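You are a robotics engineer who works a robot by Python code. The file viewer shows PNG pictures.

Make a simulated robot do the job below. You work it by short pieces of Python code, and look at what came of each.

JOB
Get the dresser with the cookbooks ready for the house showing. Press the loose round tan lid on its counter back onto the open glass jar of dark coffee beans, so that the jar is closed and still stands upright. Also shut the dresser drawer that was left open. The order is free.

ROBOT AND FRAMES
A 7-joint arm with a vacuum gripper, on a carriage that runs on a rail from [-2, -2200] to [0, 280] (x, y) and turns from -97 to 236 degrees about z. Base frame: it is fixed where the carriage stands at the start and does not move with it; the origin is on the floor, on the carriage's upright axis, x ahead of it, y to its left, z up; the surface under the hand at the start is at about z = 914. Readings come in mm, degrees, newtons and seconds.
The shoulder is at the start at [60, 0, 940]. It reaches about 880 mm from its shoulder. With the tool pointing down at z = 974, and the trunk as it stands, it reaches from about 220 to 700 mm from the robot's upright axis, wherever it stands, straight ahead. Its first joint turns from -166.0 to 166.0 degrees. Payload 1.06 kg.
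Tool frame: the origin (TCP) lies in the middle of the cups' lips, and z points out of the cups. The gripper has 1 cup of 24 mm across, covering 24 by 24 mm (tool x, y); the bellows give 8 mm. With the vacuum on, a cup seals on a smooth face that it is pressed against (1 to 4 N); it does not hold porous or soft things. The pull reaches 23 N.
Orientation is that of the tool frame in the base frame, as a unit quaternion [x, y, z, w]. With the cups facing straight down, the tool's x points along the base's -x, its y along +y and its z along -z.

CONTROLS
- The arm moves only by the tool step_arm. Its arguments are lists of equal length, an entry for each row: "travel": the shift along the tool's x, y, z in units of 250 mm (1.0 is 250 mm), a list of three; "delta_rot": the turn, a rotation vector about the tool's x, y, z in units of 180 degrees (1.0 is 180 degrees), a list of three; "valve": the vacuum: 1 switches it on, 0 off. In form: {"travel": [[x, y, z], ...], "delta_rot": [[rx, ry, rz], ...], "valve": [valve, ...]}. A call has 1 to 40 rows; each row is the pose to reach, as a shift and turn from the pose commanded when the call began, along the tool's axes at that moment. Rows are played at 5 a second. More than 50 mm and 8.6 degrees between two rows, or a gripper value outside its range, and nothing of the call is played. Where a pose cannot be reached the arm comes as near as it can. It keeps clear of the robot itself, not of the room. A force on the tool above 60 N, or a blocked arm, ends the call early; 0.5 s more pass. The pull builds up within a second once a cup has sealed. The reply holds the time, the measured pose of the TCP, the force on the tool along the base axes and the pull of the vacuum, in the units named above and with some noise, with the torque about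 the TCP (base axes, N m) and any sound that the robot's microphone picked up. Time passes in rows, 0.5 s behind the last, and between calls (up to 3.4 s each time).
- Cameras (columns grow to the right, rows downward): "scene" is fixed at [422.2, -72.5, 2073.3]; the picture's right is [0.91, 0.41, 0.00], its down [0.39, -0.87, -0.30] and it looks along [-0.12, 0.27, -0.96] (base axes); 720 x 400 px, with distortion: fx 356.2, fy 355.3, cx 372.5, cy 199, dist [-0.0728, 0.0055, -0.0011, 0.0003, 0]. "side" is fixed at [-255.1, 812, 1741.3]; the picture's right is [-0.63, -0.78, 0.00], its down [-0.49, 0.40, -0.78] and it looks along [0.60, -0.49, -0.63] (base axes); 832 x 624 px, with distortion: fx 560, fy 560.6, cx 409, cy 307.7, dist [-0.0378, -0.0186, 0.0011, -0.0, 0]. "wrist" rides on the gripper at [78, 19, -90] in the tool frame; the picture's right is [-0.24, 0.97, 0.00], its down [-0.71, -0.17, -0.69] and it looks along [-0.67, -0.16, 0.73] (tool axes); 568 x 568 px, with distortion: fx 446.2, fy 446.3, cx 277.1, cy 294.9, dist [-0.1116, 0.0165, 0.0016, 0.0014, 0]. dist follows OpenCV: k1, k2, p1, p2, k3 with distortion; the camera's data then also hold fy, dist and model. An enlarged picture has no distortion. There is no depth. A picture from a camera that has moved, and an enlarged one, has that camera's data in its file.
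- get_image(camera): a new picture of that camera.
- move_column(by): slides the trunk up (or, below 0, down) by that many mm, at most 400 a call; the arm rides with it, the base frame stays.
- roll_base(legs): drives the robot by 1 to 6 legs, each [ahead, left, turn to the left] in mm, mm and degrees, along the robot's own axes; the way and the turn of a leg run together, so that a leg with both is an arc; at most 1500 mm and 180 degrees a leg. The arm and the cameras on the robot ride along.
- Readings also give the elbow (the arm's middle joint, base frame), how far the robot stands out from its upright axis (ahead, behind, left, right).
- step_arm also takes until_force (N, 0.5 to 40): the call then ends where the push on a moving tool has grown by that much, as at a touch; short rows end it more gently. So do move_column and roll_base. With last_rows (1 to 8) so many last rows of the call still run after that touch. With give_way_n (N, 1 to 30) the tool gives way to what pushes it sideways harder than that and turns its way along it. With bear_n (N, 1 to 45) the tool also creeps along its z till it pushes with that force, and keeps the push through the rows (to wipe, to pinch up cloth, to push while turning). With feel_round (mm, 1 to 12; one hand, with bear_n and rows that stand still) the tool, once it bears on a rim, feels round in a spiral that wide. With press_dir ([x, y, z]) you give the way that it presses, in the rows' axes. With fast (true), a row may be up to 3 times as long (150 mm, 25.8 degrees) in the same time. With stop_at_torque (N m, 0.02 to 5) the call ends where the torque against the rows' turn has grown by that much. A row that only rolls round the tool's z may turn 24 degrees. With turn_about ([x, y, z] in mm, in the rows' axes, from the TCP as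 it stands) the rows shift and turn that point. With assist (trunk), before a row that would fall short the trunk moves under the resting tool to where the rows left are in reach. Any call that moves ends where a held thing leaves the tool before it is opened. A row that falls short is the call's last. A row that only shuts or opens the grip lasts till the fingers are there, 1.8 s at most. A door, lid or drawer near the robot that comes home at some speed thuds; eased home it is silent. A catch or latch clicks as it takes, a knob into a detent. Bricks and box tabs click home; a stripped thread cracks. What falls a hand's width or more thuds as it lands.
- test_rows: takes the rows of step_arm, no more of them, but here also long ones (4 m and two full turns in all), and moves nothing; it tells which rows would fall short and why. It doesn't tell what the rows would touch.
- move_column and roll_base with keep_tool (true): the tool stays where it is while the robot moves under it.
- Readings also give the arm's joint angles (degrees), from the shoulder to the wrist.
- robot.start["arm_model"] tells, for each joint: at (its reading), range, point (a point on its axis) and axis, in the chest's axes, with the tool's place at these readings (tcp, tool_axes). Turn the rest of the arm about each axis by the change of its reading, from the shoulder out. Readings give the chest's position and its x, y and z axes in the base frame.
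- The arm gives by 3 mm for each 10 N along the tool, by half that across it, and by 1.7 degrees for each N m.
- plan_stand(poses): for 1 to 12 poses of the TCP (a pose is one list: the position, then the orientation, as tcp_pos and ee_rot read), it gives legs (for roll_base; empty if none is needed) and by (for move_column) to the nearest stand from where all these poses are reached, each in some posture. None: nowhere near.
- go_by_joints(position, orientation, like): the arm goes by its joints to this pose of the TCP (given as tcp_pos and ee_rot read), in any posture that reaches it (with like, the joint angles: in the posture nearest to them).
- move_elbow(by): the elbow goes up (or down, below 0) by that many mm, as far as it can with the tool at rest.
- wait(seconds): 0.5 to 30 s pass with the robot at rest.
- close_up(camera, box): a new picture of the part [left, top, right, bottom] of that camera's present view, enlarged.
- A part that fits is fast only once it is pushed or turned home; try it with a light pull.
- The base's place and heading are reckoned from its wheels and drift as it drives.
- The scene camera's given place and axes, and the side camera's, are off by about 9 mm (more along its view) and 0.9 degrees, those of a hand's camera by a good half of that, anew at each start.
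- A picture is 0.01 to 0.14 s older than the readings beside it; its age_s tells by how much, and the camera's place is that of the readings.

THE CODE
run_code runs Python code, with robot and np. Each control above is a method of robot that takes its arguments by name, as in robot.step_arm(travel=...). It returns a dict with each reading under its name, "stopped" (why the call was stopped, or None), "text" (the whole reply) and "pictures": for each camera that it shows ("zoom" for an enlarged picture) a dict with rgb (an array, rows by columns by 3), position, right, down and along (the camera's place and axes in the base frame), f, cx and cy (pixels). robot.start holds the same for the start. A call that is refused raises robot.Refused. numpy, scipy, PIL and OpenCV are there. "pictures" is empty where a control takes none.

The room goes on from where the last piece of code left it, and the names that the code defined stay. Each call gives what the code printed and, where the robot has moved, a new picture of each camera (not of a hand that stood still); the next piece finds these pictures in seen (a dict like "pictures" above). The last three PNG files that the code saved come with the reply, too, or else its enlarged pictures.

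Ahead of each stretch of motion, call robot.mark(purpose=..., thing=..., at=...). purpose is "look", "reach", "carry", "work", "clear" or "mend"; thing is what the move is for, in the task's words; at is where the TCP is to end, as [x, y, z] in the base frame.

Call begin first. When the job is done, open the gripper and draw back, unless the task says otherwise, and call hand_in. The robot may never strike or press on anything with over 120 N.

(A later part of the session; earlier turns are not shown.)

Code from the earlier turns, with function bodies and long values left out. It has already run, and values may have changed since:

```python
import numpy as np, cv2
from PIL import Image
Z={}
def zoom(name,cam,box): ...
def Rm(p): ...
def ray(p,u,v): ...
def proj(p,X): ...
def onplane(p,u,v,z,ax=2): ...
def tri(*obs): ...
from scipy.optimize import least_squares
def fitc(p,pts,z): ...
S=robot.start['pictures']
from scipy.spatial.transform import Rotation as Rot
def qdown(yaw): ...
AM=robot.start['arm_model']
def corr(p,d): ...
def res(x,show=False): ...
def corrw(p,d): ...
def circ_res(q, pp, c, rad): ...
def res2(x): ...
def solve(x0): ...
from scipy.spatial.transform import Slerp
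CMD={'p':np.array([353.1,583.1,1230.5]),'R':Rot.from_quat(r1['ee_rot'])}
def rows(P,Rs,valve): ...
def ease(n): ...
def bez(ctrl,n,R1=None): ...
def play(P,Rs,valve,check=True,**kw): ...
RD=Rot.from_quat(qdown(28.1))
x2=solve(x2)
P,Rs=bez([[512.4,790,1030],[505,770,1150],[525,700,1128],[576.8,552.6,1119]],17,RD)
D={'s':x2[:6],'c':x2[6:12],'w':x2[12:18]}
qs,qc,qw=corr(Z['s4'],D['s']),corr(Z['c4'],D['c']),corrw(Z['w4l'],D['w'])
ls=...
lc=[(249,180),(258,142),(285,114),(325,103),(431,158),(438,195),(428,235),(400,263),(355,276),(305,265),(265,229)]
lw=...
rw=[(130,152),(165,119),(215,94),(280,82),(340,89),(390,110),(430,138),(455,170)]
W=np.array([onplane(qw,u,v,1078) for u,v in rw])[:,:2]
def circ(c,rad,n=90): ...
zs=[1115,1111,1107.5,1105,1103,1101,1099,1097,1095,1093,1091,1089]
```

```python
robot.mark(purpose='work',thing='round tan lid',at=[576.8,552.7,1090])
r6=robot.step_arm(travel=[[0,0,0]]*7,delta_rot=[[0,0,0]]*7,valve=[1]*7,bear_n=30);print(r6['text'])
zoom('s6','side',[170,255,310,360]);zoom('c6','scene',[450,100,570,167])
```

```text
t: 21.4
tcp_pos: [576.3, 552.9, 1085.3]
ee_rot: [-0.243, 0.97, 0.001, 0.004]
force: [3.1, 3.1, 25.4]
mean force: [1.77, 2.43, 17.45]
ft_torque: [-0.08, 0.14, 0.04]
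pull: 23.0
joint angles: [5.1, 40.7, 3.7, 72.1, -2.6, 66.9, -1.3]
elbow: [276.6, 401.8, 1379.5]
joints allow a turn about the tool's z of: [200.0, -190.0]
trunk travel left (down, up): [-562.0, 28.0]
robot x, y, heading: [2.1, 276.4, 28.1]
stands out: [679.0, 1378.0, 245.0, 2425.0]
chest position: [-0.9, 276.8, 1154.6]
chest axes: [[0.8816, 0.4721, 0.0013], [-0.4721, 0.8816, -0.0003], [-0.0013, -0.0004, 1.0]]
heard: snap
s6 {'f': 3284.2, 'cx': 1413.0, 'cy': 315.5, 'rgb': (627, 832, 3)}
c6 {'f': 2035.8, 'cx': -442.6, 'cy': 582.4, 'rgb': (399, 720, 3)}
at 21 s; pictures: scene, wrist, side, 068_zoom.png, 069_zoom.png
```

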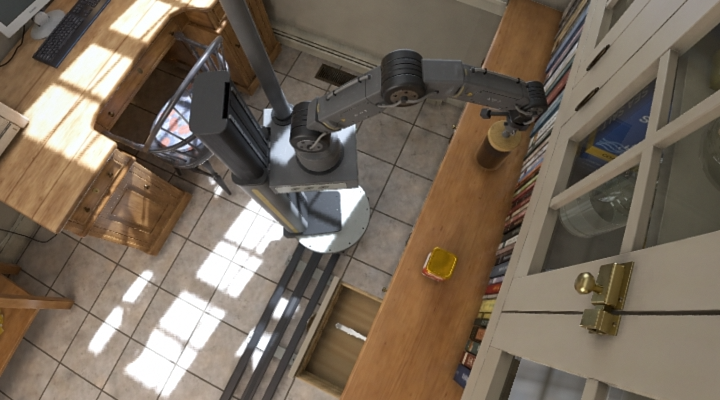

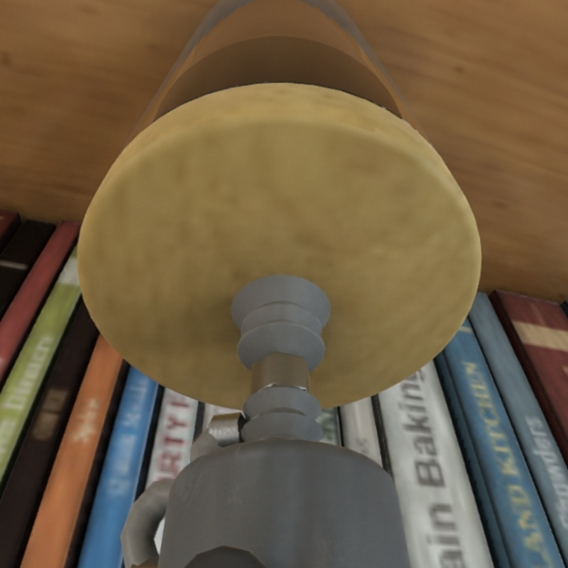

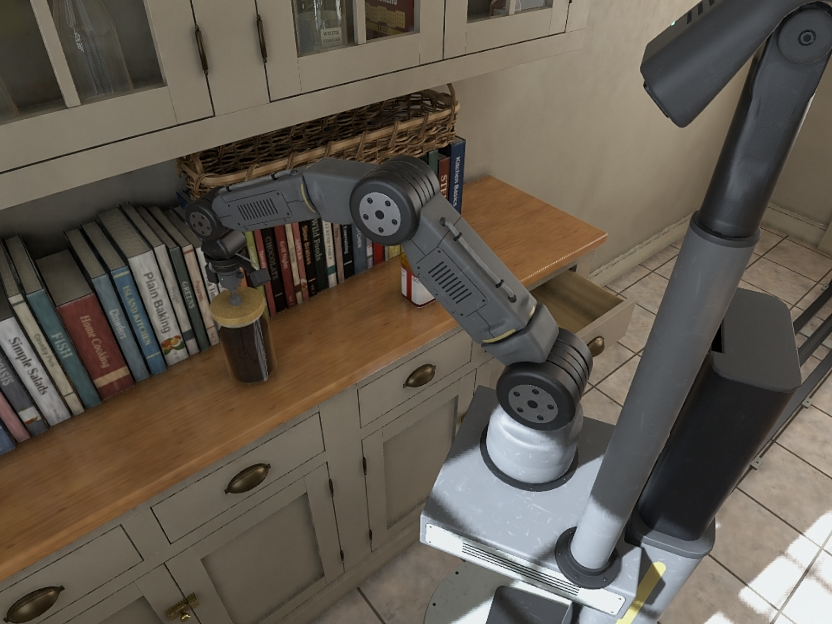

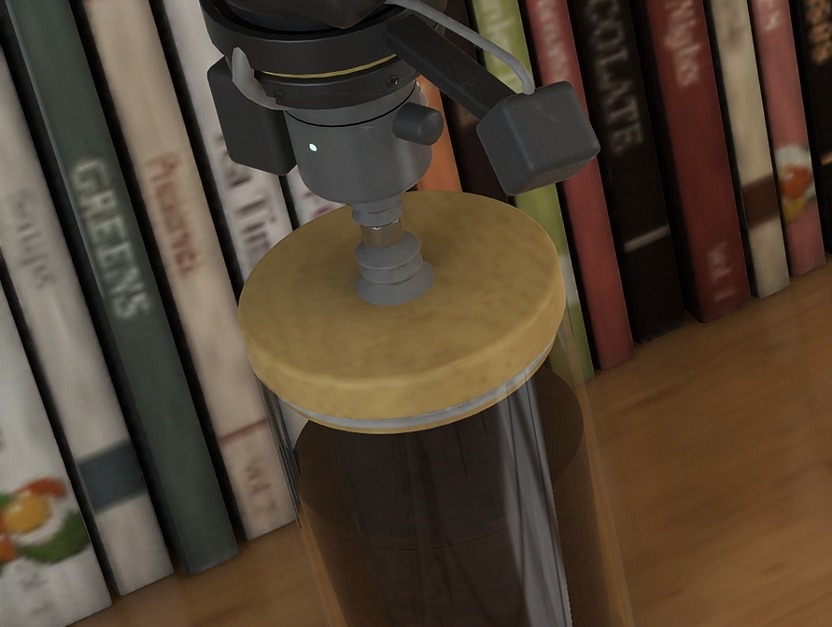

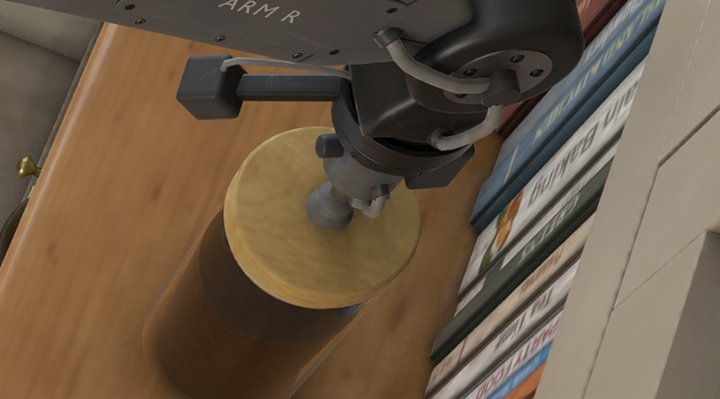

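```python
robot.mark(purpose='work',thing='round tan lid',at=[576.6,552.7,1093.5])
def up(ds,valve=1,**kw):
    r=robot.step_arm(travel=[[0,0,-d/250] for d in ds],delta_rot=[[0,0,0]]*len(ds),valve=[valve]*len(ds),**kw)
    print({k:r.get(k) for k in('t','tcp_pos','force','mean force','pull','stopped','heard')}); return r
r7=up([3,6.5,9.5])
cz=r7['tcp_pos'][2]-0.3*r7['force'][2]
d=float(np.clip(1094.3-cz,0,8));print(cz,d)
r8=up([d/2,d,d,d,d])
zoom('s8','side',[170,270,320,390])
```

```text
{'t': 22.2, 'tcp_pos': [576.3, 552.9, 1085.5], 'force': [-1.2, 1.4, 6.9], 'mean force': None, 'pull': 23.0, 'stopped': None, 'heard': None}
1083.43 8.0
{'t': 23.3, 'tcp_pos': [577.1, 553.1, 1086.7], 'force': [0.4, 0.8, -7.5], 'mean force': [0.1, 0.82, -7.97], 'pull': 22.4, 'stopped': None, 'heard': None}
s8 {'f': 2905.8, 'cx': 1272.5, 'cy': 197.6, 'rgb': (627, 832, 3)}
at 23 s; pictures: scene, wrist, side, 073_zoom.png
```

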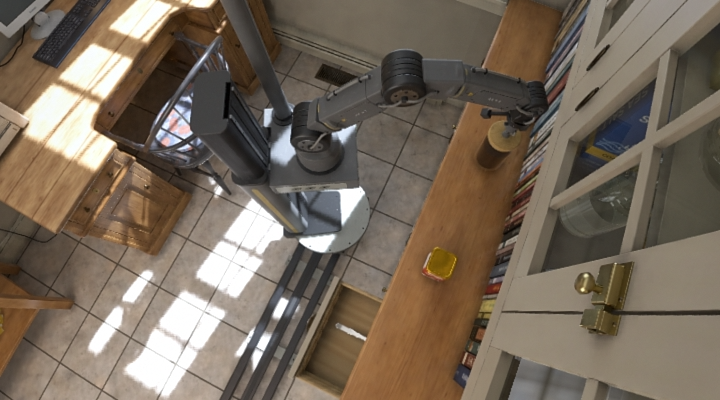

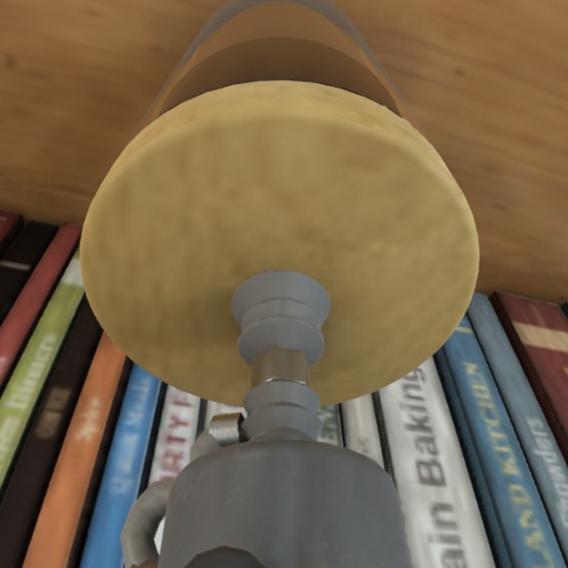

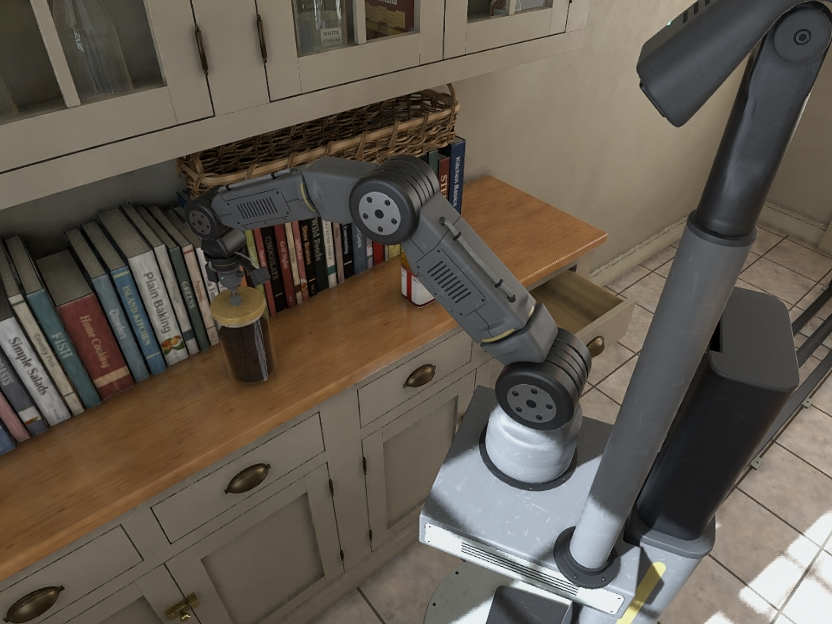

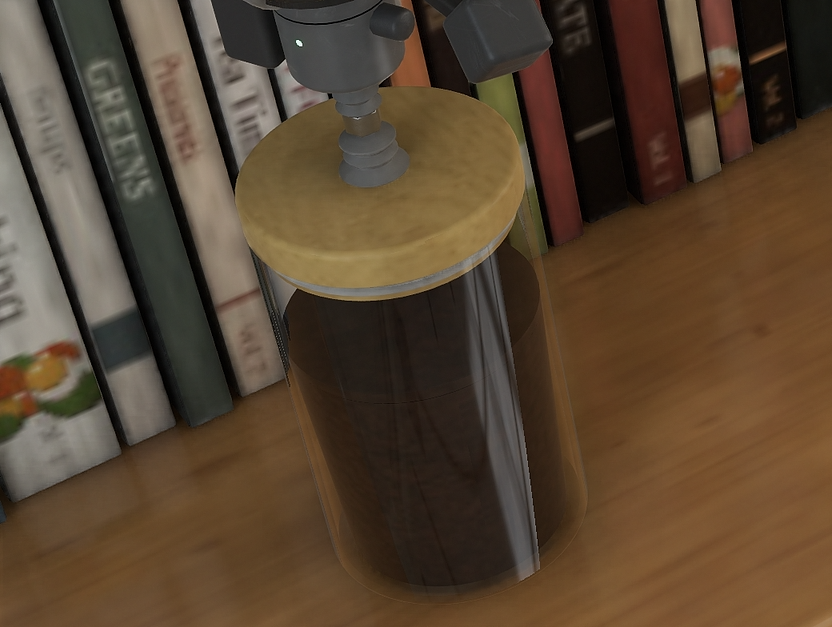

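```python
zoom('s8b','side',[170,255,310,360])
g=lambda n,sl: cv2.cvtColor(Z[n]['rgb'],cv2.COLOR_RGB2GRAY)[sl].astype(np.float32)
for nm,sl in(('lid',np.s_[310:450,225:580]),('lidR',np.s_[215:400,450:590]),('books',np.s_[200:560,20:200])): print(nm,cv2.phaseCorrelate(g('s6',sl),g('s8b',sl)))
def fk(q):
    T=np.eye(4);pts=[]
    for i in range(7):
        p=np.array(AM['point'][i]);pts.append(T[:3,:3]@p+T[:3,3])
        R=Rot.from_rotvec(np.array(AM['axis'][i])/np.linalg.norm(AM['axis'][i])*np.radians(q[i]-AM['at'][i])).as_matrix()
        A=np.eye(4);A[:3,:3]=R;A[:3,3]=p-R@p;T=T@A
    Cp=np.array(r8['chest position']);Cr=np.array(r8['chest axes']).T
    return Cp+Cr@(T[:3,:3]@AM['tcp']+T[:3,3]),Rot.from_matrix(Cr@T[:3,:3]@np.array(AM['tool_axes']).T),np.array([Cp+Cr@p for p in pts])
def ik(q,p,R):
    q=np.array(q,float)
    def e(q):
        a,b,_=fk(q);return np.r_[p-a,200*(R*b.inv()).as_rotvec()]
    for _ in range(12):
        e0=e(q);J=np.array([(e0-e(q+np.eye(7)[i]*.01))/.01 for i in range(7)]).T
        q+=0.7*J.T@np.linalg.solve(J@J.T+.01*np.eye(6),e0)
    return q
CMD['p']=np.array([576.8,552.7,1091.5]);CMD['R']=RD
RH=Rot.from_euler('y',-90,degrees=True)*Rot.from_quat(qdown(0))
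def to_drawer(RH):
    save=dict(CMD)
    P0=[[576.8,552.7,z] for z in(1090,1090,1094,1103)]
    CMD['p']=np.array(P0[-1])
    P1,_=bez([[574,551,1128],[480,500,1135],[330,250,1150],[170,-20,1000],[170,-115,790],[228,-115,785]],28)
    s=np.r_[0,0,0,0,ease(19),1,1,1,1,1]; sl=Slerp([0,1],Rot.concatenate([RD,RH]))
    CMD.update(save)
    return np.r_[P0,P1],[RD]*4+[sl(min(a,1)) for a in s]
for roll in (0,-45):
    RHx=Rot.from_euler('y',-90,degrees=True)*Rot.from_quat(qdown(roll))
    P,Rs=to_drawer(RHx);q=r8['joint angles']
    for i,(p,R) in enumerate(zip(P,Rs)):
        q=ik(q,p,R);pp=fk(q)[2]
        if i%2: print(p.round(),q.round(),'elb',pp[3].round(),'wr',pp[5].round())
    print(roll,np.linalg.norm(np.diff(P,axis=0),axis=1).max(),max(np.degrees((a.inv()*b).magnitude()) for a,b in zip(Rs,Rs[1:])),robot.test_rows(**rows(P,Rs,0))['text'])
```

```text
s8b {'f': 3284.2, 'cx': 1413.0, 'cy': 315.5, 'rgb': (627, 832, 3)}
lid ((2.2110794914014207, -1.4077578851996577), 0.6819182245819657)
lidR ((0.7181148156624033, 0.008148664235264391), 0.8365174421557674)
books ((-0.005319600076120423, 0.0059644622309349415), 0.9659306871155162)
[ 577.  553. 1090.] [ 5. 40.  4. 72. -3. 68. -1.] elb [ 276.  402. 1383.] wr [ 577.  553. 1288.]
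[ 577.  553. 1103.] [ 5. 40.  4. 71. -3. 70. -1.] elb [ 273.  401. 1386.] wr [ 577.  553. 1301.]
[ 571.  549. 1111.] [ 5. 38.  4. 72. -2. 70. -1.] elb [ 267.  398. 1394.] wr [ 571.  549. 1309.]
[ 547.  527. 1120.] [ 6. 32.  4. 81. -2. 67. -2.] elb [ 244.  383. 1417.] wr [ 547.  527. 1318.]
[ 510.  488. 1123.] [ 9. 22.  3. 96. -2. 60. -4.] elb [ 202.  359. 1449.] wr [ 502.  486. 1321.]
[ 465.  431. 1119.] [ 12.   9.   2. 115.  -1.  47.  -7.] elb [ 138.  330. 1477.] wr [ 433.  424. 1315.]
[ 416.  362. 1107.] [ 17.  -5.  -3. 135.   2.  29. -16.] elb [  61.  305. 1488.] wr [ 348.  348. 1293.]
[ 365.  283. 1085.] [  9. -18. -27. 154.  17.  10. -46.] elb [  -7.  267. 1481.] wr [ 255.  264. 1249.]
[ 316.  201. 1053.] [ -8. -42. -79. 164.   7.  -5. -73.] elb [ -98.  149. 1408.] wr [ 168.  181. 1183.]
[ 272.  120. 1012.] [   2.  -70. -109.  156.  -15.    4.  -92.] elb [-214.  135. 1259.] wr [  96.  103. 1100.]
[237.  46. 962.] [  11.  -92. -119.  139.  -20.   22. -103.] elb [-253.  176. 1126.] wr [  45.   35. 1011.]
[213. -18. 910.] [  13. -107. -121.  121.  -19.   37. -110.] elb [-238.  191. 1040.] wr [ 16. -22. 928.]
[201. -67. 858.] [   9. -117. -119.  104.  -17.   47. -115.] elb [-208.  179.  990.] wr [  3. -67. 860.]
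[203. -99. 815.] [   3. -122. -117.   91.  -17.   53. -118.] elb [-178.  158.  966.] wr [  5. -99. 815.]
[ 218. -113.  789.] [  -2. -125. -115.   83.  -17.   54. -120.] elb [-155.  143.  951.] wr [  20. -113.  789.]
[ 228. -115.  785.] [  -4. -126. -114.   82.  -17.   54. -121.] elb [-148.  139.  947.] wr [  30. -115.  785.]
0 50.86682628484929 7.711158080509303 would fall short: row 16, 17, 18, 19, 20, 21, 22, 23, 24, 25, 26, 27, 28, 29, 30, 31, 32 (row 16: joint 4 at its end (1 is at the shoulder); short by 37.0 mm and 6.0 degrees; another posture of the arm reaches the last pose; with assist the robot looks for a place from which the rows are in reach)
[ 577.  553. 1090.] [ 5. 40.  4. 72. -3. 68. -1.] elb [ 276.  402. 1383.] wr [ 577.  553. 1288.]
[ 577.  553. 1103.] [ 5. 40.  4. 71. -3. 70. -1.] elb [ 273.  401. 1386.] wr [ 577.  553. 1301.]
[ 571.  549. 1111.] [ 5. 38.  4. 72. -2. 70. -1.] elb [ 267.  398. 1394.] wr [ 571.  549. 1309.]
[ 547.  527. 1120.] [ 6. 32.  4. 81. -2. 67. -2.] elb [ 244.  383. 1417.] wr [ 547.  527. 1318.]
[ 510.  488. 1123.] [ 9. 22.  3. 96. -1. 60. -4.] elb [ 202.  358. 1449.] wr [ 503.  482. 1321.]
[ 465.  431. 1119.] [ 14.   9.   2. 115.   4.  47.  -9.] elb [ 139.  327. 1477.] wr [ 437.  412. 1314.]
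[ 416.  362. 1107.] [ 21.  -4.  -3. 135.  18.  31. -25.] elb [  65.  304. 1488.] wr [ 353.  325. 1292.]
[ 365.  283. 1085.] [ 18. -14. -28. 152.  53.  22. -70.] elb [   9.  279. 1484.] wr [ 261.  234. 1246.]
[ 316.  201. 1053.] [  11.   -3.  -70.  159.   87.   46. -126.] elb [  62.  271. 1487.] wr [ 172.  148. 1178.]
[ 272.  120. 1012.] [  51.   43.  -55.  151.   96.   98. -145.] elb [ 263.  183. 1384.] wr [  98.   76. 1095.]
[237.  46. 962.] [  75.   61.  -42.  136.   99.  114. -146.] elb [ 245.   68. 1290.] wr [  46.   18. 1007.]
[213. -18. 910.] [  88.   74.  -34.  119.  103.  119. -139.] elb [ 201.   13. 1219.] wr [ 16. -29. 926.]
[201. -67. 858.] [  96.   83.  -30.  104.  108.  119. -131.] elb [ 164.   -9. 1165.] wr [  3. -68. 860.]
[203. -99. 815.] [  99.   90.  -27.   91.  111.  116. -126.] elb [ 145.  -14. 1124.] wr [  5. -99. 815.]
[ 218. -113.  789.] [ 100.   94.  -25.   83.  113.  113. -123.] elb [ 141.  -12. 1101.] wr [  20. -113.  789.]
[ 228. -115.  785.] [ 100.   94.  -25.   82.  114.  112. -123.] elb [ 144.  -11. 1099.] wr [  30. -115.  785.]
-45 50.86682628484929 9.14747331165819 would fall short: row 16, 17, 18, 19, 20, 21, 22, 23, 24, 25, 26, 27, 28, 29, 30, 31, 32 (row 16: joint 4 at its end (1 is at the shoulder); short by 31.0 mm and 5.0 degrees; another posture of the arm reaches the last pose; with assist the robot looks for a place from which the rows are in reach)
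at 23 s; pictures: scene, wrist, side, 075_zoom.png
```

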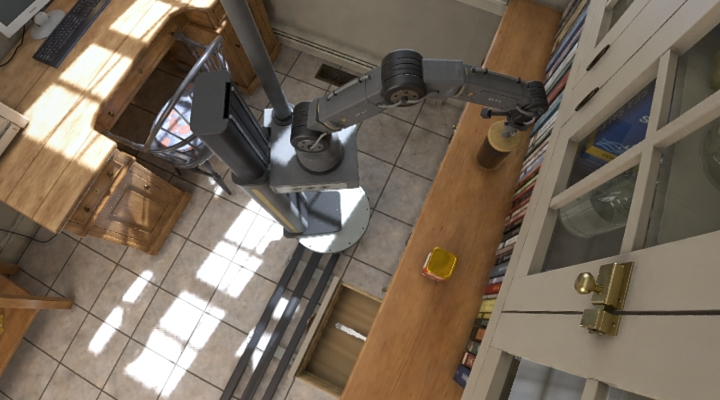

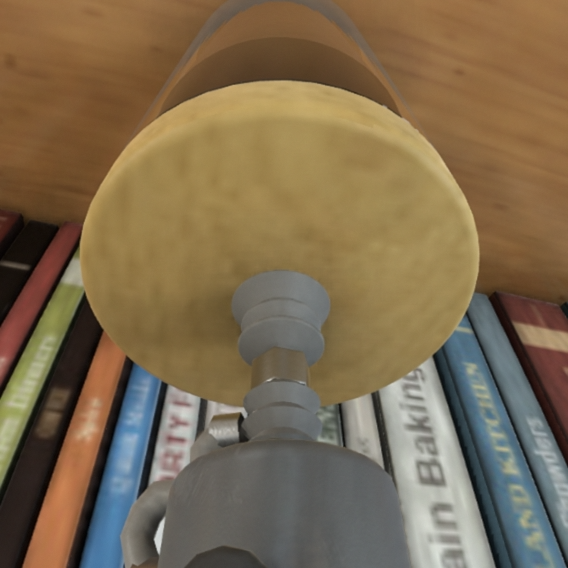

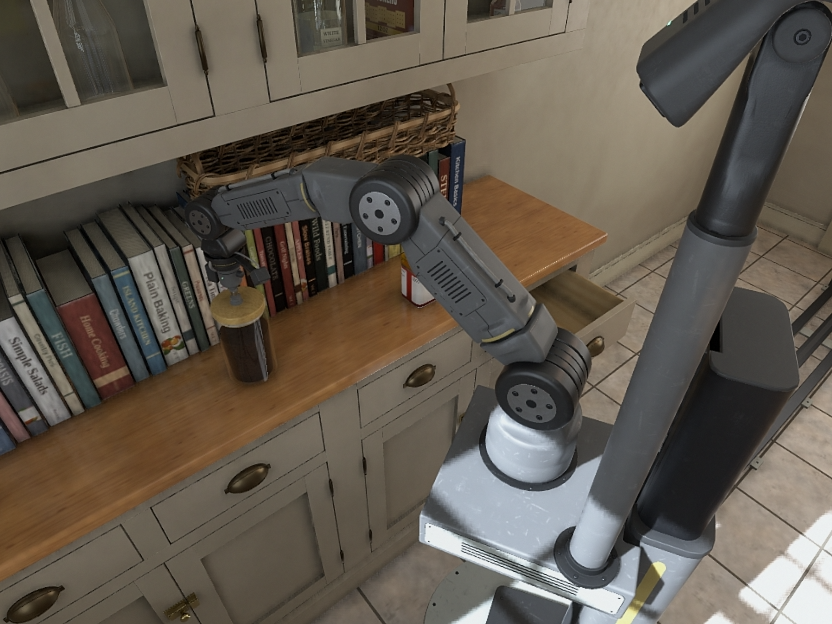

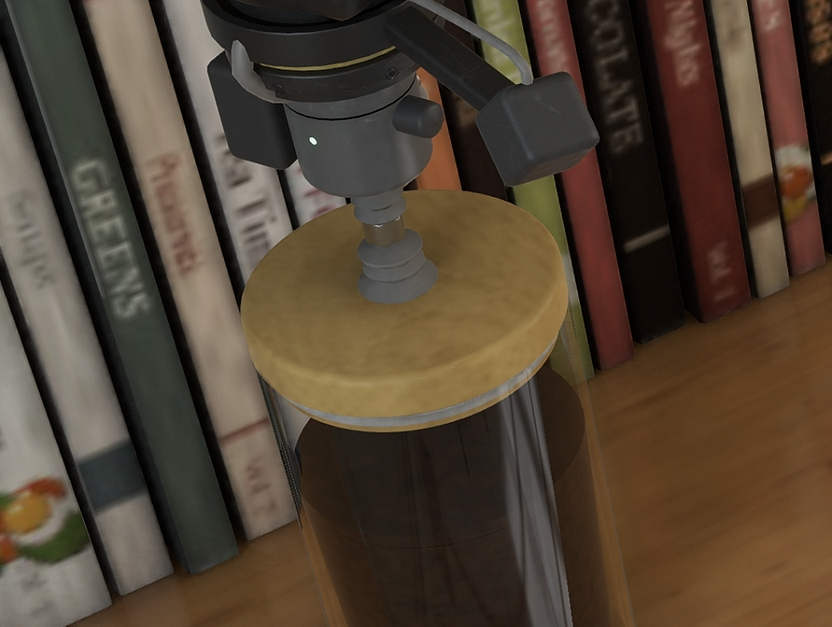

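```python
from scipy.interpolate import PchipInterpolator as PC
SH=np.array([52,305.2])
def to_drawer(roll,n=32):
    P0=[[576.8,552.7,z] for z in(1088.5,1088,1088,1093,1102)]
    w0=np.array(P0[-1])+[0,0,198];a0=np.degrees(np.arctan2(*(w0[:2]-SH)[::-1]));r0=np.linalg.norm(w0[:2]-SH)
    we=np.array([230-198,-115,785.]);ae=np.degrees(np.arctan2(*(we[:2]-SH)[::-1]));re=np.linalg.norm(we[:2]-SH)
    # t, angle, radius, wrist z, tilt, yaw
    K=np.array([[0,a0,r0,w0[2],0,28.1],[.06,a0-2,r0-18,1318,0,26],[.2,8,490,1318,0,10],[.4,-25,450,1280,8,-22],[.6,-58,450,1160,30,-55],[.78,-85,432,975,63,roll*.9],[.9,-96,423,840,85,roll],[.96,-95.5,422,795,90,roll],[1,ae,re,785,90,roll]])
    V=PC(K[:,0],K[:,1:])(np.arange(1,n+1)/n);P=list(P0);Rs=[RD]*len(P0)
    for a,r_,z,ti,ya in V:
        R=Rot.from_euler('y',-ti,degrees=True)*Rot.from_quat(qdown(ya))
        P.append(np.r_[SH+r_*np.array([np.cos(np.radians(a)),np.sin(np.radians(a))]),z]+R.apply([0,0,198]));Rs.append(R)
    return np.array(P),Rs
def dbox(p,lo,hi): return np.linalg.norm(np.maximum(0,np.maximum(np.array(lo)-p,p-np.array(hi))))
BX=[([253,-381,700],[460,-31,837]),([426,-600,0],[900,1300,914]),([500,78,914],[590,166,1028]),([631,-600,1367],[900,1300,2200])]
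P,Rs=to_drawer(-75,34);q=r8['joint angles']
for i,(p,R) in enumerate(zip(P,Rs)):
    q=ik(q,p,R);pp=fk(q)[2];cam=p+R.apply([78,19,-90])
    print(p.round(),q.round(),'elb',pp[3].round(),'clr',[round(min(dbox(x_,*b_) for b_ in BX)) for x_ in(p,cam,pp[5])])
print(np.linalg.norm(np.diff(P,axis=0),axis=1).round(),np.round([np.degrees((a.inv()*b).magnitude()) for a,b in zip(Rs,Rs[1:])],1))
print(robot.test_rows(**rows(np.r_[P,[[465,-115,785]]],Rs+[Rs[-1]],0))['text'])
```

```text
[ 577.  553. 1088.] [ 5. 40.  4. 72. -3. 68. -1.] elb [ 276.  402. 1383.] clr [174, 230, 97]
[ 577.  553. 1088.] [ 5. 40.  4. 72. -3. 68. -1.] elb [ 276.  402. 1383.] clr [174, 231, 97]
[ 577.  553. 1088.] [ 5. 40.  4. 72. -3. 68. -1.] elb [ 276.  402. 1383.] clr [174, 231, 97]
[ 577.  553. 1093.] [ 5. 40.  4. 71. -3. 68. -1.] elb [ 275.  402. 1384.] clr [179, 226, 93]
[ 577.  553. 1102.] [ 5. 40.  4. 71. -3. 70. -1.] elb [ 274.  401. 1386.] clr [188, 219, 86]
[ 573.  543. 1114.] [ 6. 38.  4. 72. -2. 70. -1.] elb [ 267.  395. 1395.] clr [200, 213, 80]
[ 569.  528. 1120.] [ 7. 35.  3. 75. -2. 70. -1.] elb [ 260.  388. 1403.] clr [206, 211, 79]
[ 564.  505. 1120.] [ 8. 33.  3. 79. -1. 68. -2.] elb [ 252.  378. 1413.] clr [206, 215, 83]
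[ 557.  474. 1120.] [11. 30.  2. 84. -1. 66. -2.] elb [ 242.  365. 1423.] clr [206, 220, 89]
[ 549.  438. 1120.] [13. 27.  0. 88. -0. 65. -2.] elb [ 231.  352. 1433.] clr [206, 226, 95]
[ 542.  401. 1120.] [16. 24. -1. 92.  1. 63. -2.] elb [ 220.  340. 1441.] clr [206, 231, 102]
[ 536.  367. 1120.] [19. 23. -3. 95.  1. 62. -3.] elb [ 213.  330. 1447.] clr [206, 235, 107]
[ 532.  330. 1118.] [21. 21. -5. 97.  2. 61. -3.] elb [ 208.  321. 1450.] clr [188, 239, 112]
[ 527.  292. 1115.] [24. 20. -7. 99.  3. 59. -4.] elb [ 203.  311. 1453.] clr [153, 233, 121]
[ 521.  252. 1110.] [ 28.  20.  -9. 102.   4.  57.  -5.] elb [ 200.  301. 1455.] clr [118, 210, 132]
[ 513.  212. 1103.] [ 31.  19. -11. 103.   5.  54.  -7.] elb [ 197.  291. 1456.] clr [88, 190, 147]
[ 504.  173. 1096.] [ 35.  19. -12. 105.   7.  51.  -8.] elb [ 195.  281. 1456.] clr [68, 175, 163]
[ 494.  136. 1089.] [ 39.  20. -14. 106.  10.  49. -10.] elb [ 195.  270. 1455.] clr [61, 165, 181]
[ 483.  101. 1081.] [ 43.  20. -15. 107.  13.  46. -12.] elb [ 196.  259. 1453.] clr [55, 162, 200]
[ 472.   68. 1070.] [ 47.  22. -16. 107.  17.  44. -15.] elb [ 197.  246. 1450.] clr [52, 157, 222]
[ 460.   36. 1057.] [ 52.  23. -15. 108.  22.  41. -19.] elb [ 198.  230. 1446.] clr [65, 154, 242]
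[ 446.    6. 1042.] [ 58.  25. -14. 109.  29.  38. -24.] elb [ 198.  212. 1441.] clr [91, 153, 244]
[ 431.  -22. 1027.] [ 65.  27. -12. 110.  37.  35. -30.] elb [ 194.  190. 1435.] clr [113, 158, 251]
[ 414.  -47. 1011.] [ 72.  29.  -9. 110.  45.  34. -38.] elb [ 188.  167. 1427.] clr [97, 171, 265]
[397. -68. 995.] [ 80.  31.  -5. 110.  53.  33. -46.] elb [ 177.  142. 1418.] clr [86, 176, 283]
[378. -87. 979.] [ 88.  34.  -2. 110.  61.  34. -56.] elb [ 163.  117. 1408.] clr [81, 174, 279]
[ 358. -102.  962.] [ 95.  38.   2. 110.  68.  35. -66.] elb [ 144.   92. 1395.] clr [84, 177, 279]
[ 336. -114.  944.] [102.  42.   4. 110.  75.  39. -76.] elb [ 124.   67. 1378.] clr [95, 159, 257]
[ 315. -121.  926.] [108.  46.   6. 110.  79.  44. -83.] elb [ 103.   45. 1358.] clr [89, 136, 237]
[ 294. -124.  909.] [113.  51.   7. 109.  82.  49. -89.] elb [  81.   26. 1336.] clr [72, 119, 223]
[ 275. -125.  893.] [118.  56.   7. 107.  82.  55. -93.] elb [  60.   10. 1311.] clr [56, 109, 215]
[ 258. -125.  878.] [121.  61.   7. 105.  82.  60. -95.] elb [  41.   -2. 1285.] clr [41, 106, 214]
[ 238. -123.  862.] [125.  66.   7. 102.  80.  67. -95.] elb [  20.  -12. 1254.] clr [29, 113, 221]
[ 219. -120.  847.] [128.  72.   7.  98.  79.  73. -95.] elb [   1.  -17. 1223.] clr [35, 125, 233]
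[ 207. -116.  832.] [130.  77.   7.  94.  77.  78. -95.] elb [ -13.  -20. 1192.] clr [46, 136, 243]
[ 206. -115.  817.] [131.  82.   8.  90.  76.  81. -95.] elb [ -18.  -21. 1165.] clr [47, 137, 245]
[ 208. -115.  803.] [132.  86.   8.  86.  76.  83. -95.] elb [ -19.  -20. 1140.] clr [45, 135, 243]
[ 212. -115.  791.] [131.  89.   9.  83.  76.  83. -95.] elb [ -17.  -20. 1126.] clr [41, 131, 239]
[ 230. -115.  785.] [130.  90.  10.  82.  77.  82. -95.] elb [  -8.  -21. 1119.] clr [23, 113, 221]
[ 0.  0.  5.  9. 16. 17. 23. 32. 37. 37. 35. 36. 39. 41. 41. 41. 39. 37. 37. 37. 36. 35. 34. 32. 31. 31. 30. 29. 27. 25. 23. 25. 24. 20. 15. 14. 12.
 19.] [0.  0.  0.  0.  0.7 1.3 2.  3.1 3.7 4.  4.  4.2 4.6 4.9 5.1 5.2 5.2 5.2 5.7 6.1 6.3 6.3 6.  5.5 5.1 5.4 5.8 6.  6.1 6.  5.9 6.5 6.4 5.3 3.6 2.9 0.7
 0. ]
every row is in reach
at 23 s; pictures: scene, wrist, side
```

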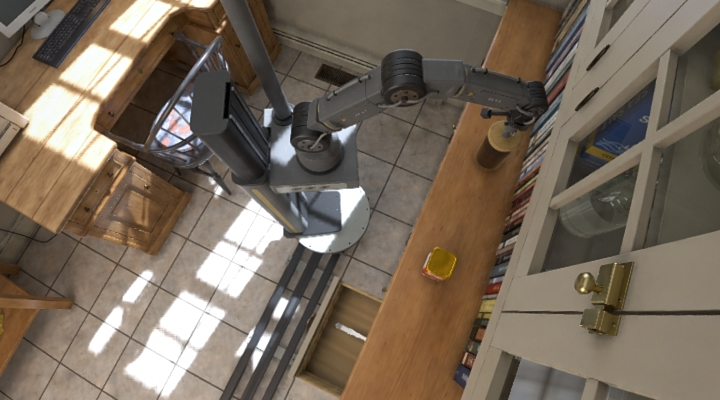

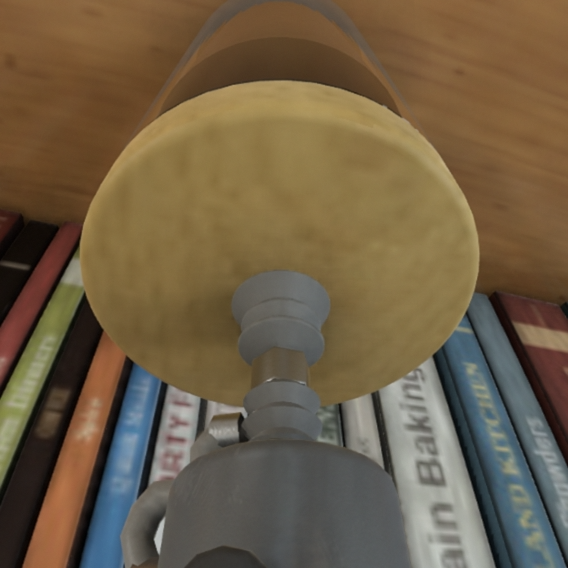

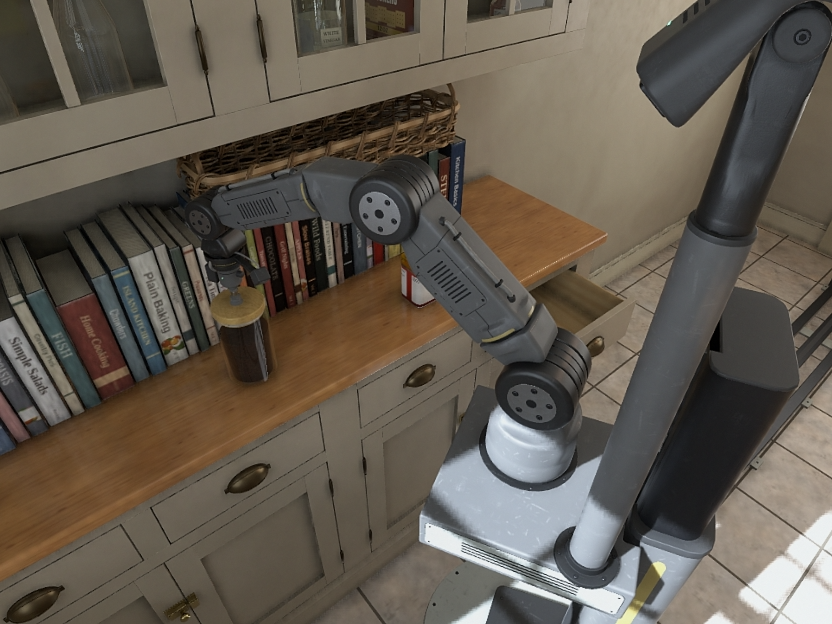

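```python
def to_drawer2(roll=-75,n=33):
    w0=CMD['p']+[0,0,198];a0=np.degrees(np.arctan2(*(w0[:2]-SH)[::-1]));r0=np.linalg.norm(w0[:2]-SH)
    we=np.array([228-198,-115,785.]);ae=np.degrees(np.arctan2(*(we[:2]-SH)[::-1]));re=np.linalg.norm(we[:2]-SH)
    K=np.array([[0,a0,r0,w0[2],0,28.1],[.06,a0-2,r0-18,1319,0,26],[.2,8,490,1322,0,10],[.4,-25,445,1292,8,-22],[.6,-60,448,1170,30,-55],[.78,-87,432,985,63,roll*.9],[.9,-96.5,423,845,85,roll],[.96,-95,422,796,90,roll],[1,ae,re,785,90,roll]])
    V=PC(K[:,0],K[:,1:])(np.arange(1,n+1)/n);P=[];Rs=[]
    for a,r_,z,ti,ya in V:
        R=Rot.from_euler('y',-ti,degrees=True)*Rot.from_quat(qdown(ya))
        P.append(np.r_[SH+r_*np.array([np.cos(np.radians(a)),np.sin(np.radians(a))]),z]+R.apply([0,0,198]));Rs.append(R)
    return np.array(P),Rs
robot.mark(purpose='clear',thing='round tan lid',at=[576.8,552.7,1108])
zs=[1088,1087.5,1087.5,1087.5,1087.5,1093,1101,1108]
r9=play([[576.8,552.7,z] for z in zs],[RD]*len(zs),[1,1,0,0,0,0,0,0],check=False)
if not r9['stopped'] and r9['pull']<1.5 and abs(r9['force'][2])<3:
    CMD['p']=np.array([576.8,552.7,r9['tcp_pos'][2]+0.3])
    P,Rs=to_drawer2()
    cl=[round(min(dbox(p,*b_) for b_ in BX)) for p in P];print(cl)
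    if min(cl[:-1])>30:
        robot.mark(purpose='reach',thing='open dresser drawer',at=[253,-115,785])
        r10=play(P,Rs,0)
```

```text
t: 25.7
tcp_pos: [576.3, 552.0, 1105.3]
ee_rot: [-0.244, 0.97, 0.001, 0.002]
force: [0.2, -0.3, -0.3]
ft_torque: [0.01, 0.03, 0.01]
pull: 0.0
joint angles: [5.2, 39.4, 3.7, 70.6, -2.5, 70.0, -1.5]
elbow: [270.0, 401.5, 1386.5]
joints allow a turn about the tool's z of: [190.0, -190.0]
trunk travel left (down, up): [-562.0, 28.0]
robot x, y, heading: [2.1, 276.4, 28.1]
stands out: [679.0, 1378.0, 245.0, 2425.0]
chest position: [0.2, 276.3, 1155.0]
chest axes: [[0.8816, 0.4721, 0.0], [-0.4721, 0.8816, 0.0], [0.0, 0.0, 1.0]]
[202, 207, 208, 209, 210, 210, 210, 182, 147, 115, 89, 76, 71, 67, 68, 88, 117, 116, 104, 98, 100, 110, 105, 87, 70, 54, 43, 43, 49, 51, 45, 37, 25]
t: 32.6
tcp_pos: [227.2, -115.1, 785.6]
ee_rot: [0.43, 0.561, 0.433, 0.559]
force: [0.6, 0.0, -0.1]
ft_torque: [0.01, 0.01, 0.03]
pull: 0.1
joint angles: [127.3, 89.5, 6.7, 81.9, 79.7, 84.9, -95.1]
elbow: [7.2, -20.9, 1119.2]
joints allow a turn about the tool's z of: [260.0, -80.0]
trunk travel left (down, up): [-562.0, 28.0]
robot x, y, heading: [2.1, 276.4, 28.1]
stands out: [218.0, 1378.0, 245.0, 2425.0]
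chest position: [0.2, 276.3, 1155.0]
chest axes: [[0.8816, 0.4721, 0.0], [-0.4721, 0.8816, 0.0], [0.0, 0.0, 1.0]]
at 33 s; pictures: scene, wrist, side
```

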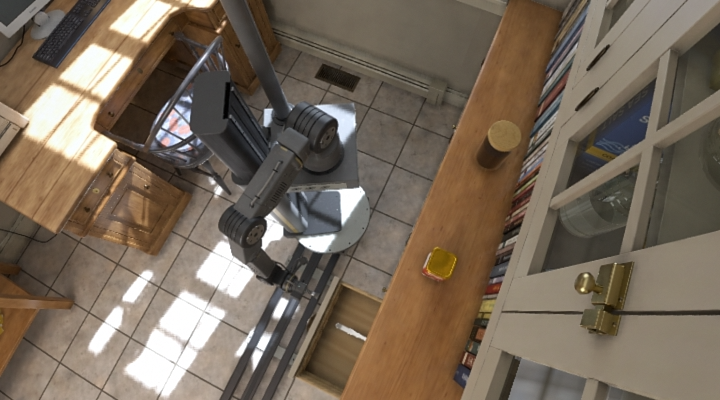

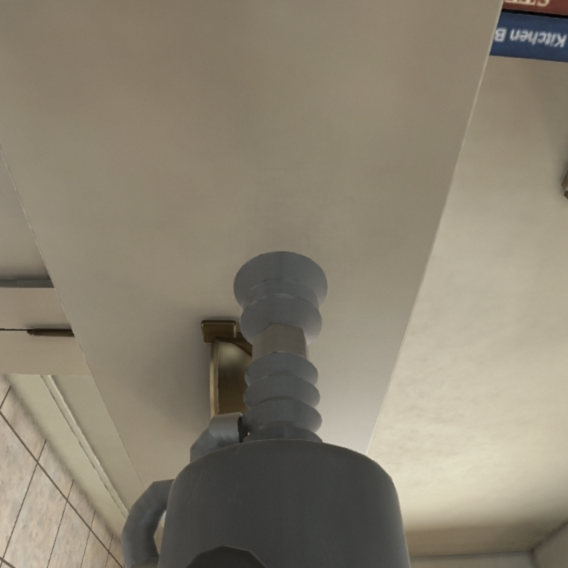

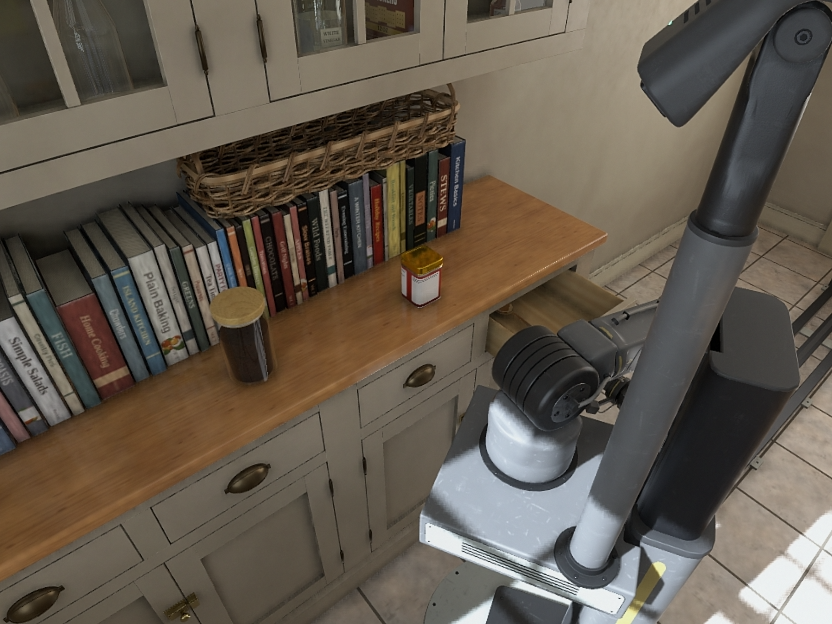

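```python
RH=CMD['R']
zc=corr(Z['c'],x2[:6]);print('opening',onplane(zc,152,238,-29,1),onplane(zc,137,377,-29,1))
robot.mark(purpose='work',thing='open dresser drawer',at=[455,-115,785])
xs=[236,244,250,256,262,269,278,290,304,319,334,349,364,379,393,405,415,423,429]
r11=play([[x_,-115,785] for x_ in xs],[RH]*len(xs),0)
```

```text
opening [454.82 -29.   835.67] [452.8  -29.   703.52]
t: 36.8
tcp_pos: [426.6, -115.5, 784.4]
ee_rot: [0.431, 0.561, 0.432, 0.559]
force: [-4.9, 0.5, 1.3]
ft_torque: [-0.02, 0.01, -0.01]
pull: 0.0
joint angles: [111.0, 93.9, 19.6, 73.6, 91.5, 69.6, -93.8]
elbow: [104.4, -20.1, 1096.9]
joints allow a turn about the tool's z of: [260.0, -80.0]
trunk travel left (down, up): [-562.0, 28.0]
robot x, y, heading: [2.1, 276.3, 28.1]
stands out: [219.0, 1378.0, 245.0, 2425.0]
chest position: [-0.3, 275.5, 1154.9]
chest axes: [[0.8816, 0.472, 0.0002], [-0.472, 0.8816, -0.0002], [-0.0003, 0.0001, 1.0]]
at 37 s; pictures: scene, wrist, side
```

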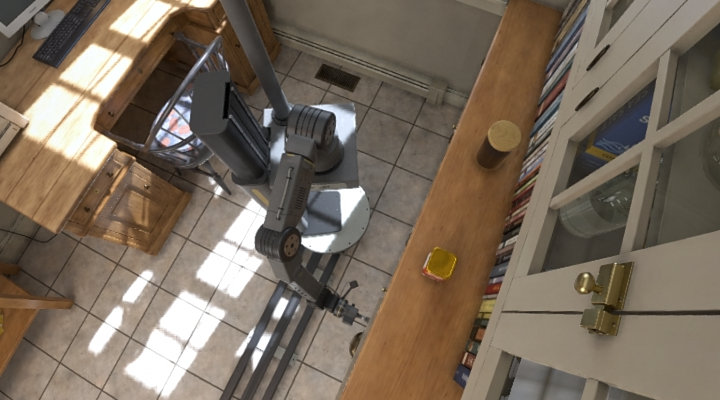

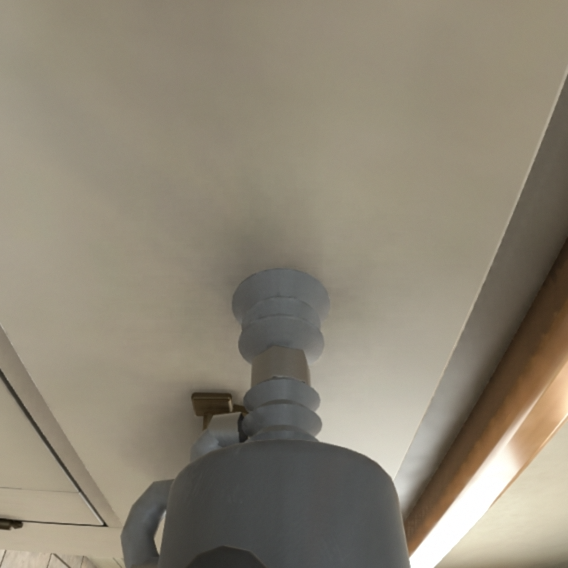

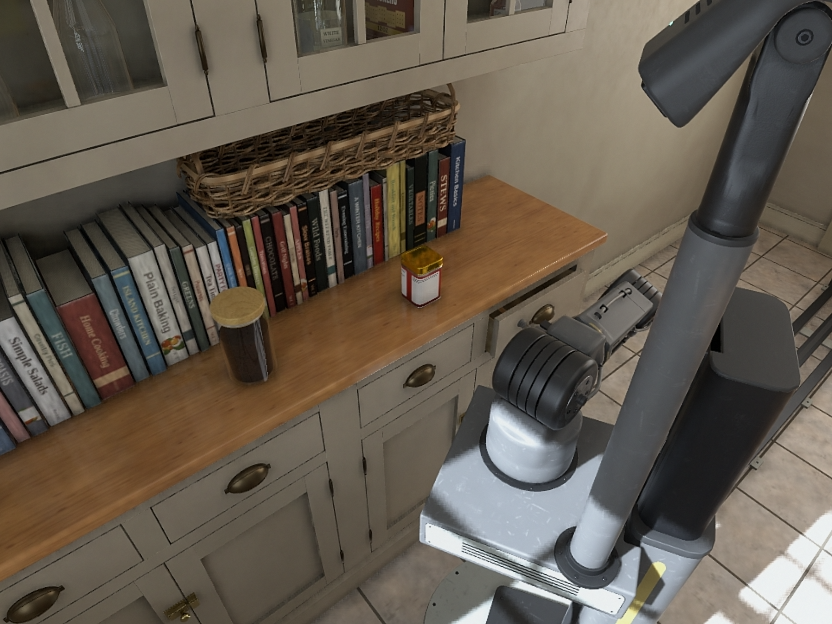

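```python
robot.mark(purpose='work',thing='open dresser drawer',at=[460,-115,785])
xs=[434,439,444,448,452,455,458,461,464,467,470,473,476,479]
r12=play([[x_,-115,785] for x_ in xs],[RH]*len(xs),0,until_force=12)
zoom('s12','side',[450,240,610,370])
```

```text
t: 39.7
tcp_pos: [460.9, -115.6, 784.9]
ee_rot: [0.431, 0.561, 0.432, 0.559]
force: [-4.6, -0.4, 0.4]
ft_torque: [0.03, 0.02, 0.04]
pull: 0.1
joint angles: [107.7, 95.4, 21.6, 69.9, 93.0, 67.2, -92.6]
elbow: [127.3, -11.2, 1089.5]
joints allow a turn about the tool's z of: [260.0, -80.0]
trunk travel left (down, up): [-562.0, 28.0]
robot x, y, heading: [2.1, 276.4, 28.1]
stands out: [220.0, 1379.0, 245.0, 2425.0]
chest position: [-0.3, 275.4, 1154.9]
chest axes: [[0.8814, 0.4723, 0.0003], [-0.4723, 0.8814, -0.0001], [-0.0003, 0.0, 1.0]]
heard: thud
stopped in row 12: the force on the tool changed by as much as was asked; the commanded pose now lies on the row's line, as far along as the tool got
STOPPED stopped in row 12: the force on the tool changed by as much as was asked; the commanded pose now lies on the row's line, as far along as the tool got
s12 {'f': 2689.6, 'cx': -168.3, 'cy': 327.0, 'rgb': (627, 832, 3)}
at 40 s; pictures: scene, wrist, side, 090_zoom.png
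```

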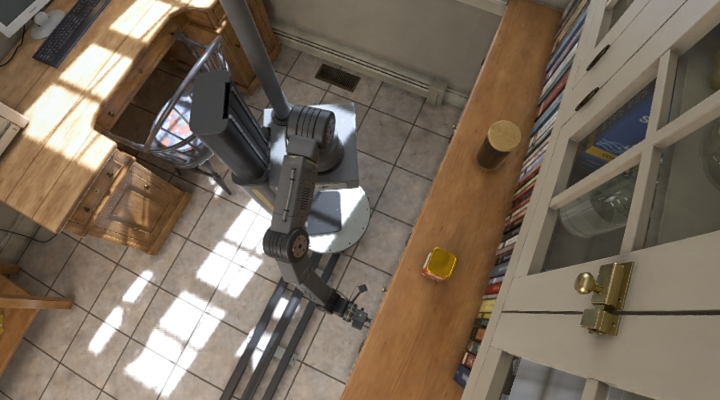

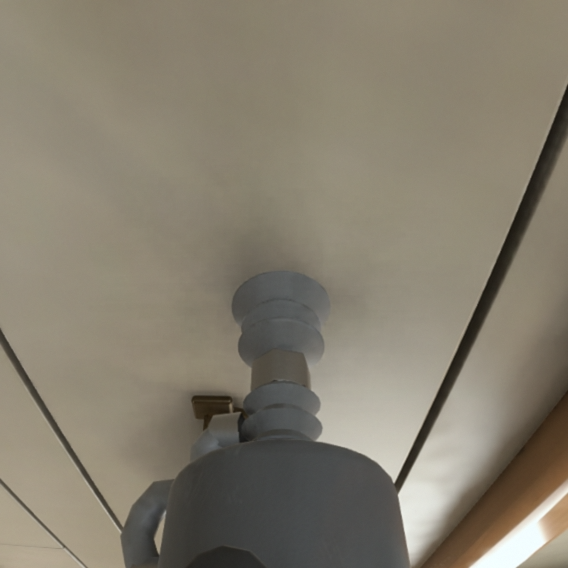

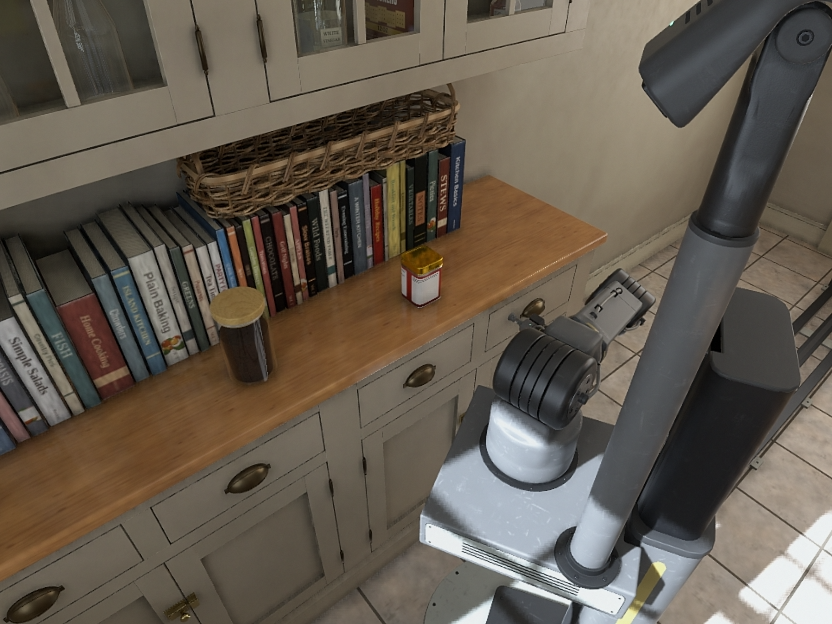

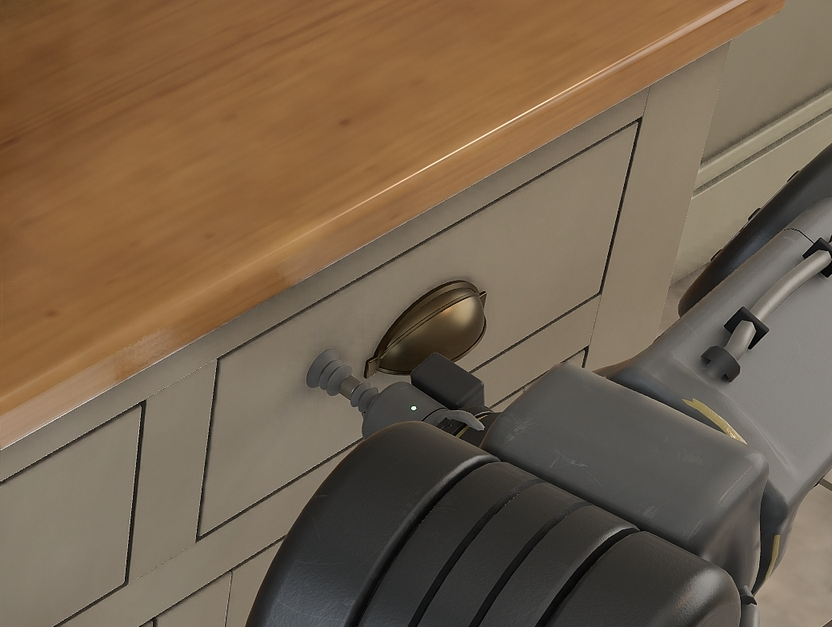

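```python
robot.mark(purpose='clear',thing='dresser drawer',at=[320,-115,785])
r13=play(*bez([[320,-115.6,785]],7),0)
zoom('s13','side',[440,240,620,380]);zoom('s13j','side',[170,270,320,390]);zoom('c13j','scene',[460,110,540,180])
for c_ in('scene','side'):
    d_=np.abs(cv2.GaussianBlur(seen[c_]['rgb'],(5,5),0).astype(int)-cv2.GaussianBlur(S[c_]['rgb'],(5,5),0).astype(int)).max(2)
    n_,l_,st_,_=cv2.connectedComponentsWithStats((d_>25).astype(np.uint8));print(c_,[list(map(int,s_)) for s_ in st_[1:] if s_[4]>25])
```

```text
t: 41.5
tcp_pos: [321.6, -112.7, 783.9]
ee_rot: [0.431, 0.561, 0.432, 0.559]
force: [0.7, 0.4, -0.5]
ft_torque: [0.02, -0.02, 0.01]
pull: 0.1
joint angles: [120.1, 90.9, 13.1, 80.9, 85.7, 77.2, -95.8]
elbow: [51.5, -28.2, 1112.7]
joints allow a turn about the tool's z of: [260.0, -70.0]
trunk travel left (down, up): [-562.0, 28.0]
robot x, y, heading: [2.1, 276.4, 28.1]
stands out: [218.0, 1378.0, 245.0, 2425.0]
chest position: [0.0, 275.4, 1154.9]
chest axes: [[0.8816, 0.4721, 0.0], [-0.4721, 0.8816, 0.0], [0.0, 0.0, 1.0]]
s13 {'f': 2495.6, 'cx': -126.4, 'cy': 303.8, 'rgb': (627, 832, 3)}
s13j {'f': 2905.8, 'cx': 1272.5, 'cy': 197.6, 'rgb': (627, 832, 3)}
c13j {'f': 1974.3, 'cx': -357.2, 'cy': 504.1, 'rgb': (399, 720, 3)}
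scene [[219, 0, 44, 72, 1013], [244, 0, 15, 36, 79], [262, 45, 7, 15, 36], [170, 66, 29, 38, 556], [213, 73, 36, 45, 235], [153, 72, 217, 229, 20605], [480, 84, 16, 20, 207], [207, 88, 20, 36, 314], [478, 100, 30, 15, 202], [188, 113, 15, 21, 199], [227, 114, 14, 16, 86], [487, 121, 33, 31, 769], [197, 128, 13, 13, 108], [180, 154, 10, 9, 48], [190, 167, 11, 5, 34], [374, 202, 80, 53, 2920], [370, 207, 12, 6, 39], [341, 232, 20, 16, 180], [292, 247, 6, 7, 29], [266, 249, 116, 149, 7776], [276, 250, 12, 8, 58], [289, 258, 10, 8, 47], [591, 293, 14, 9, 82], [584, 305, 19, 18, 191], [166, 312, 66, 88, 835], [305, 312, 12, 23, 65], [251, 324, 27, 22, 330], [227, 330, 28, 43, 503], [292, 355, 8, 14, 30], [513, 358, 7, 14, 59], [501, 394, 8, 6, 39]]
side [[418, 0, 414, 624, 110913], [770, 64, 11, 26, 92], [754, 99, 6, 17, 48], [736, 140, 11, 9, 39], [443, 144, 8, 12, 46], [453, 153, 10, 14, 47], [652, 156, 66, 71, 2238], [709, 157, 22, 28, 251], [774, 169, 14, 18, 84], [458, 173, 8, 18, 60], [725, 175, 26, 25, 367], [636, 207, 8, 16, 74], [713, 219, 15, 10, 98], [423, 268, 5, 8, 35], [209, 286, 56, 42, 1703], [536, 301, 7, 6, 30], [793, 306, 26, 27, 276], [802, 316, 30, 38, 395], [802, 325, 10, 10, 67], [663, 326, 8, 20, 41], [794, 335, 10, 12, 79], [824, 340, 8, 7, 43], [794, 350, 38, 60, 273], [368, 357, 30, 18, 149], [307, 388, 36, 22, 189], [117, 422, 68, 53, 581], [455, 423, 14, 31, 287], [126, 430, 10, 7, 35], [125, 437, 48, 31, 509], [125, 443, 12, 10, 52], [728, 503, 104, 92, 1789], [682, 556, 25, 33, 96], [661, 600, 21, 24, 201], [692, 604, 26, 20, 299]]
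at 42 s; pictures: scene, wrist, side, 094_zoom.png, 095_zoom.png, 096_zoom.png
```

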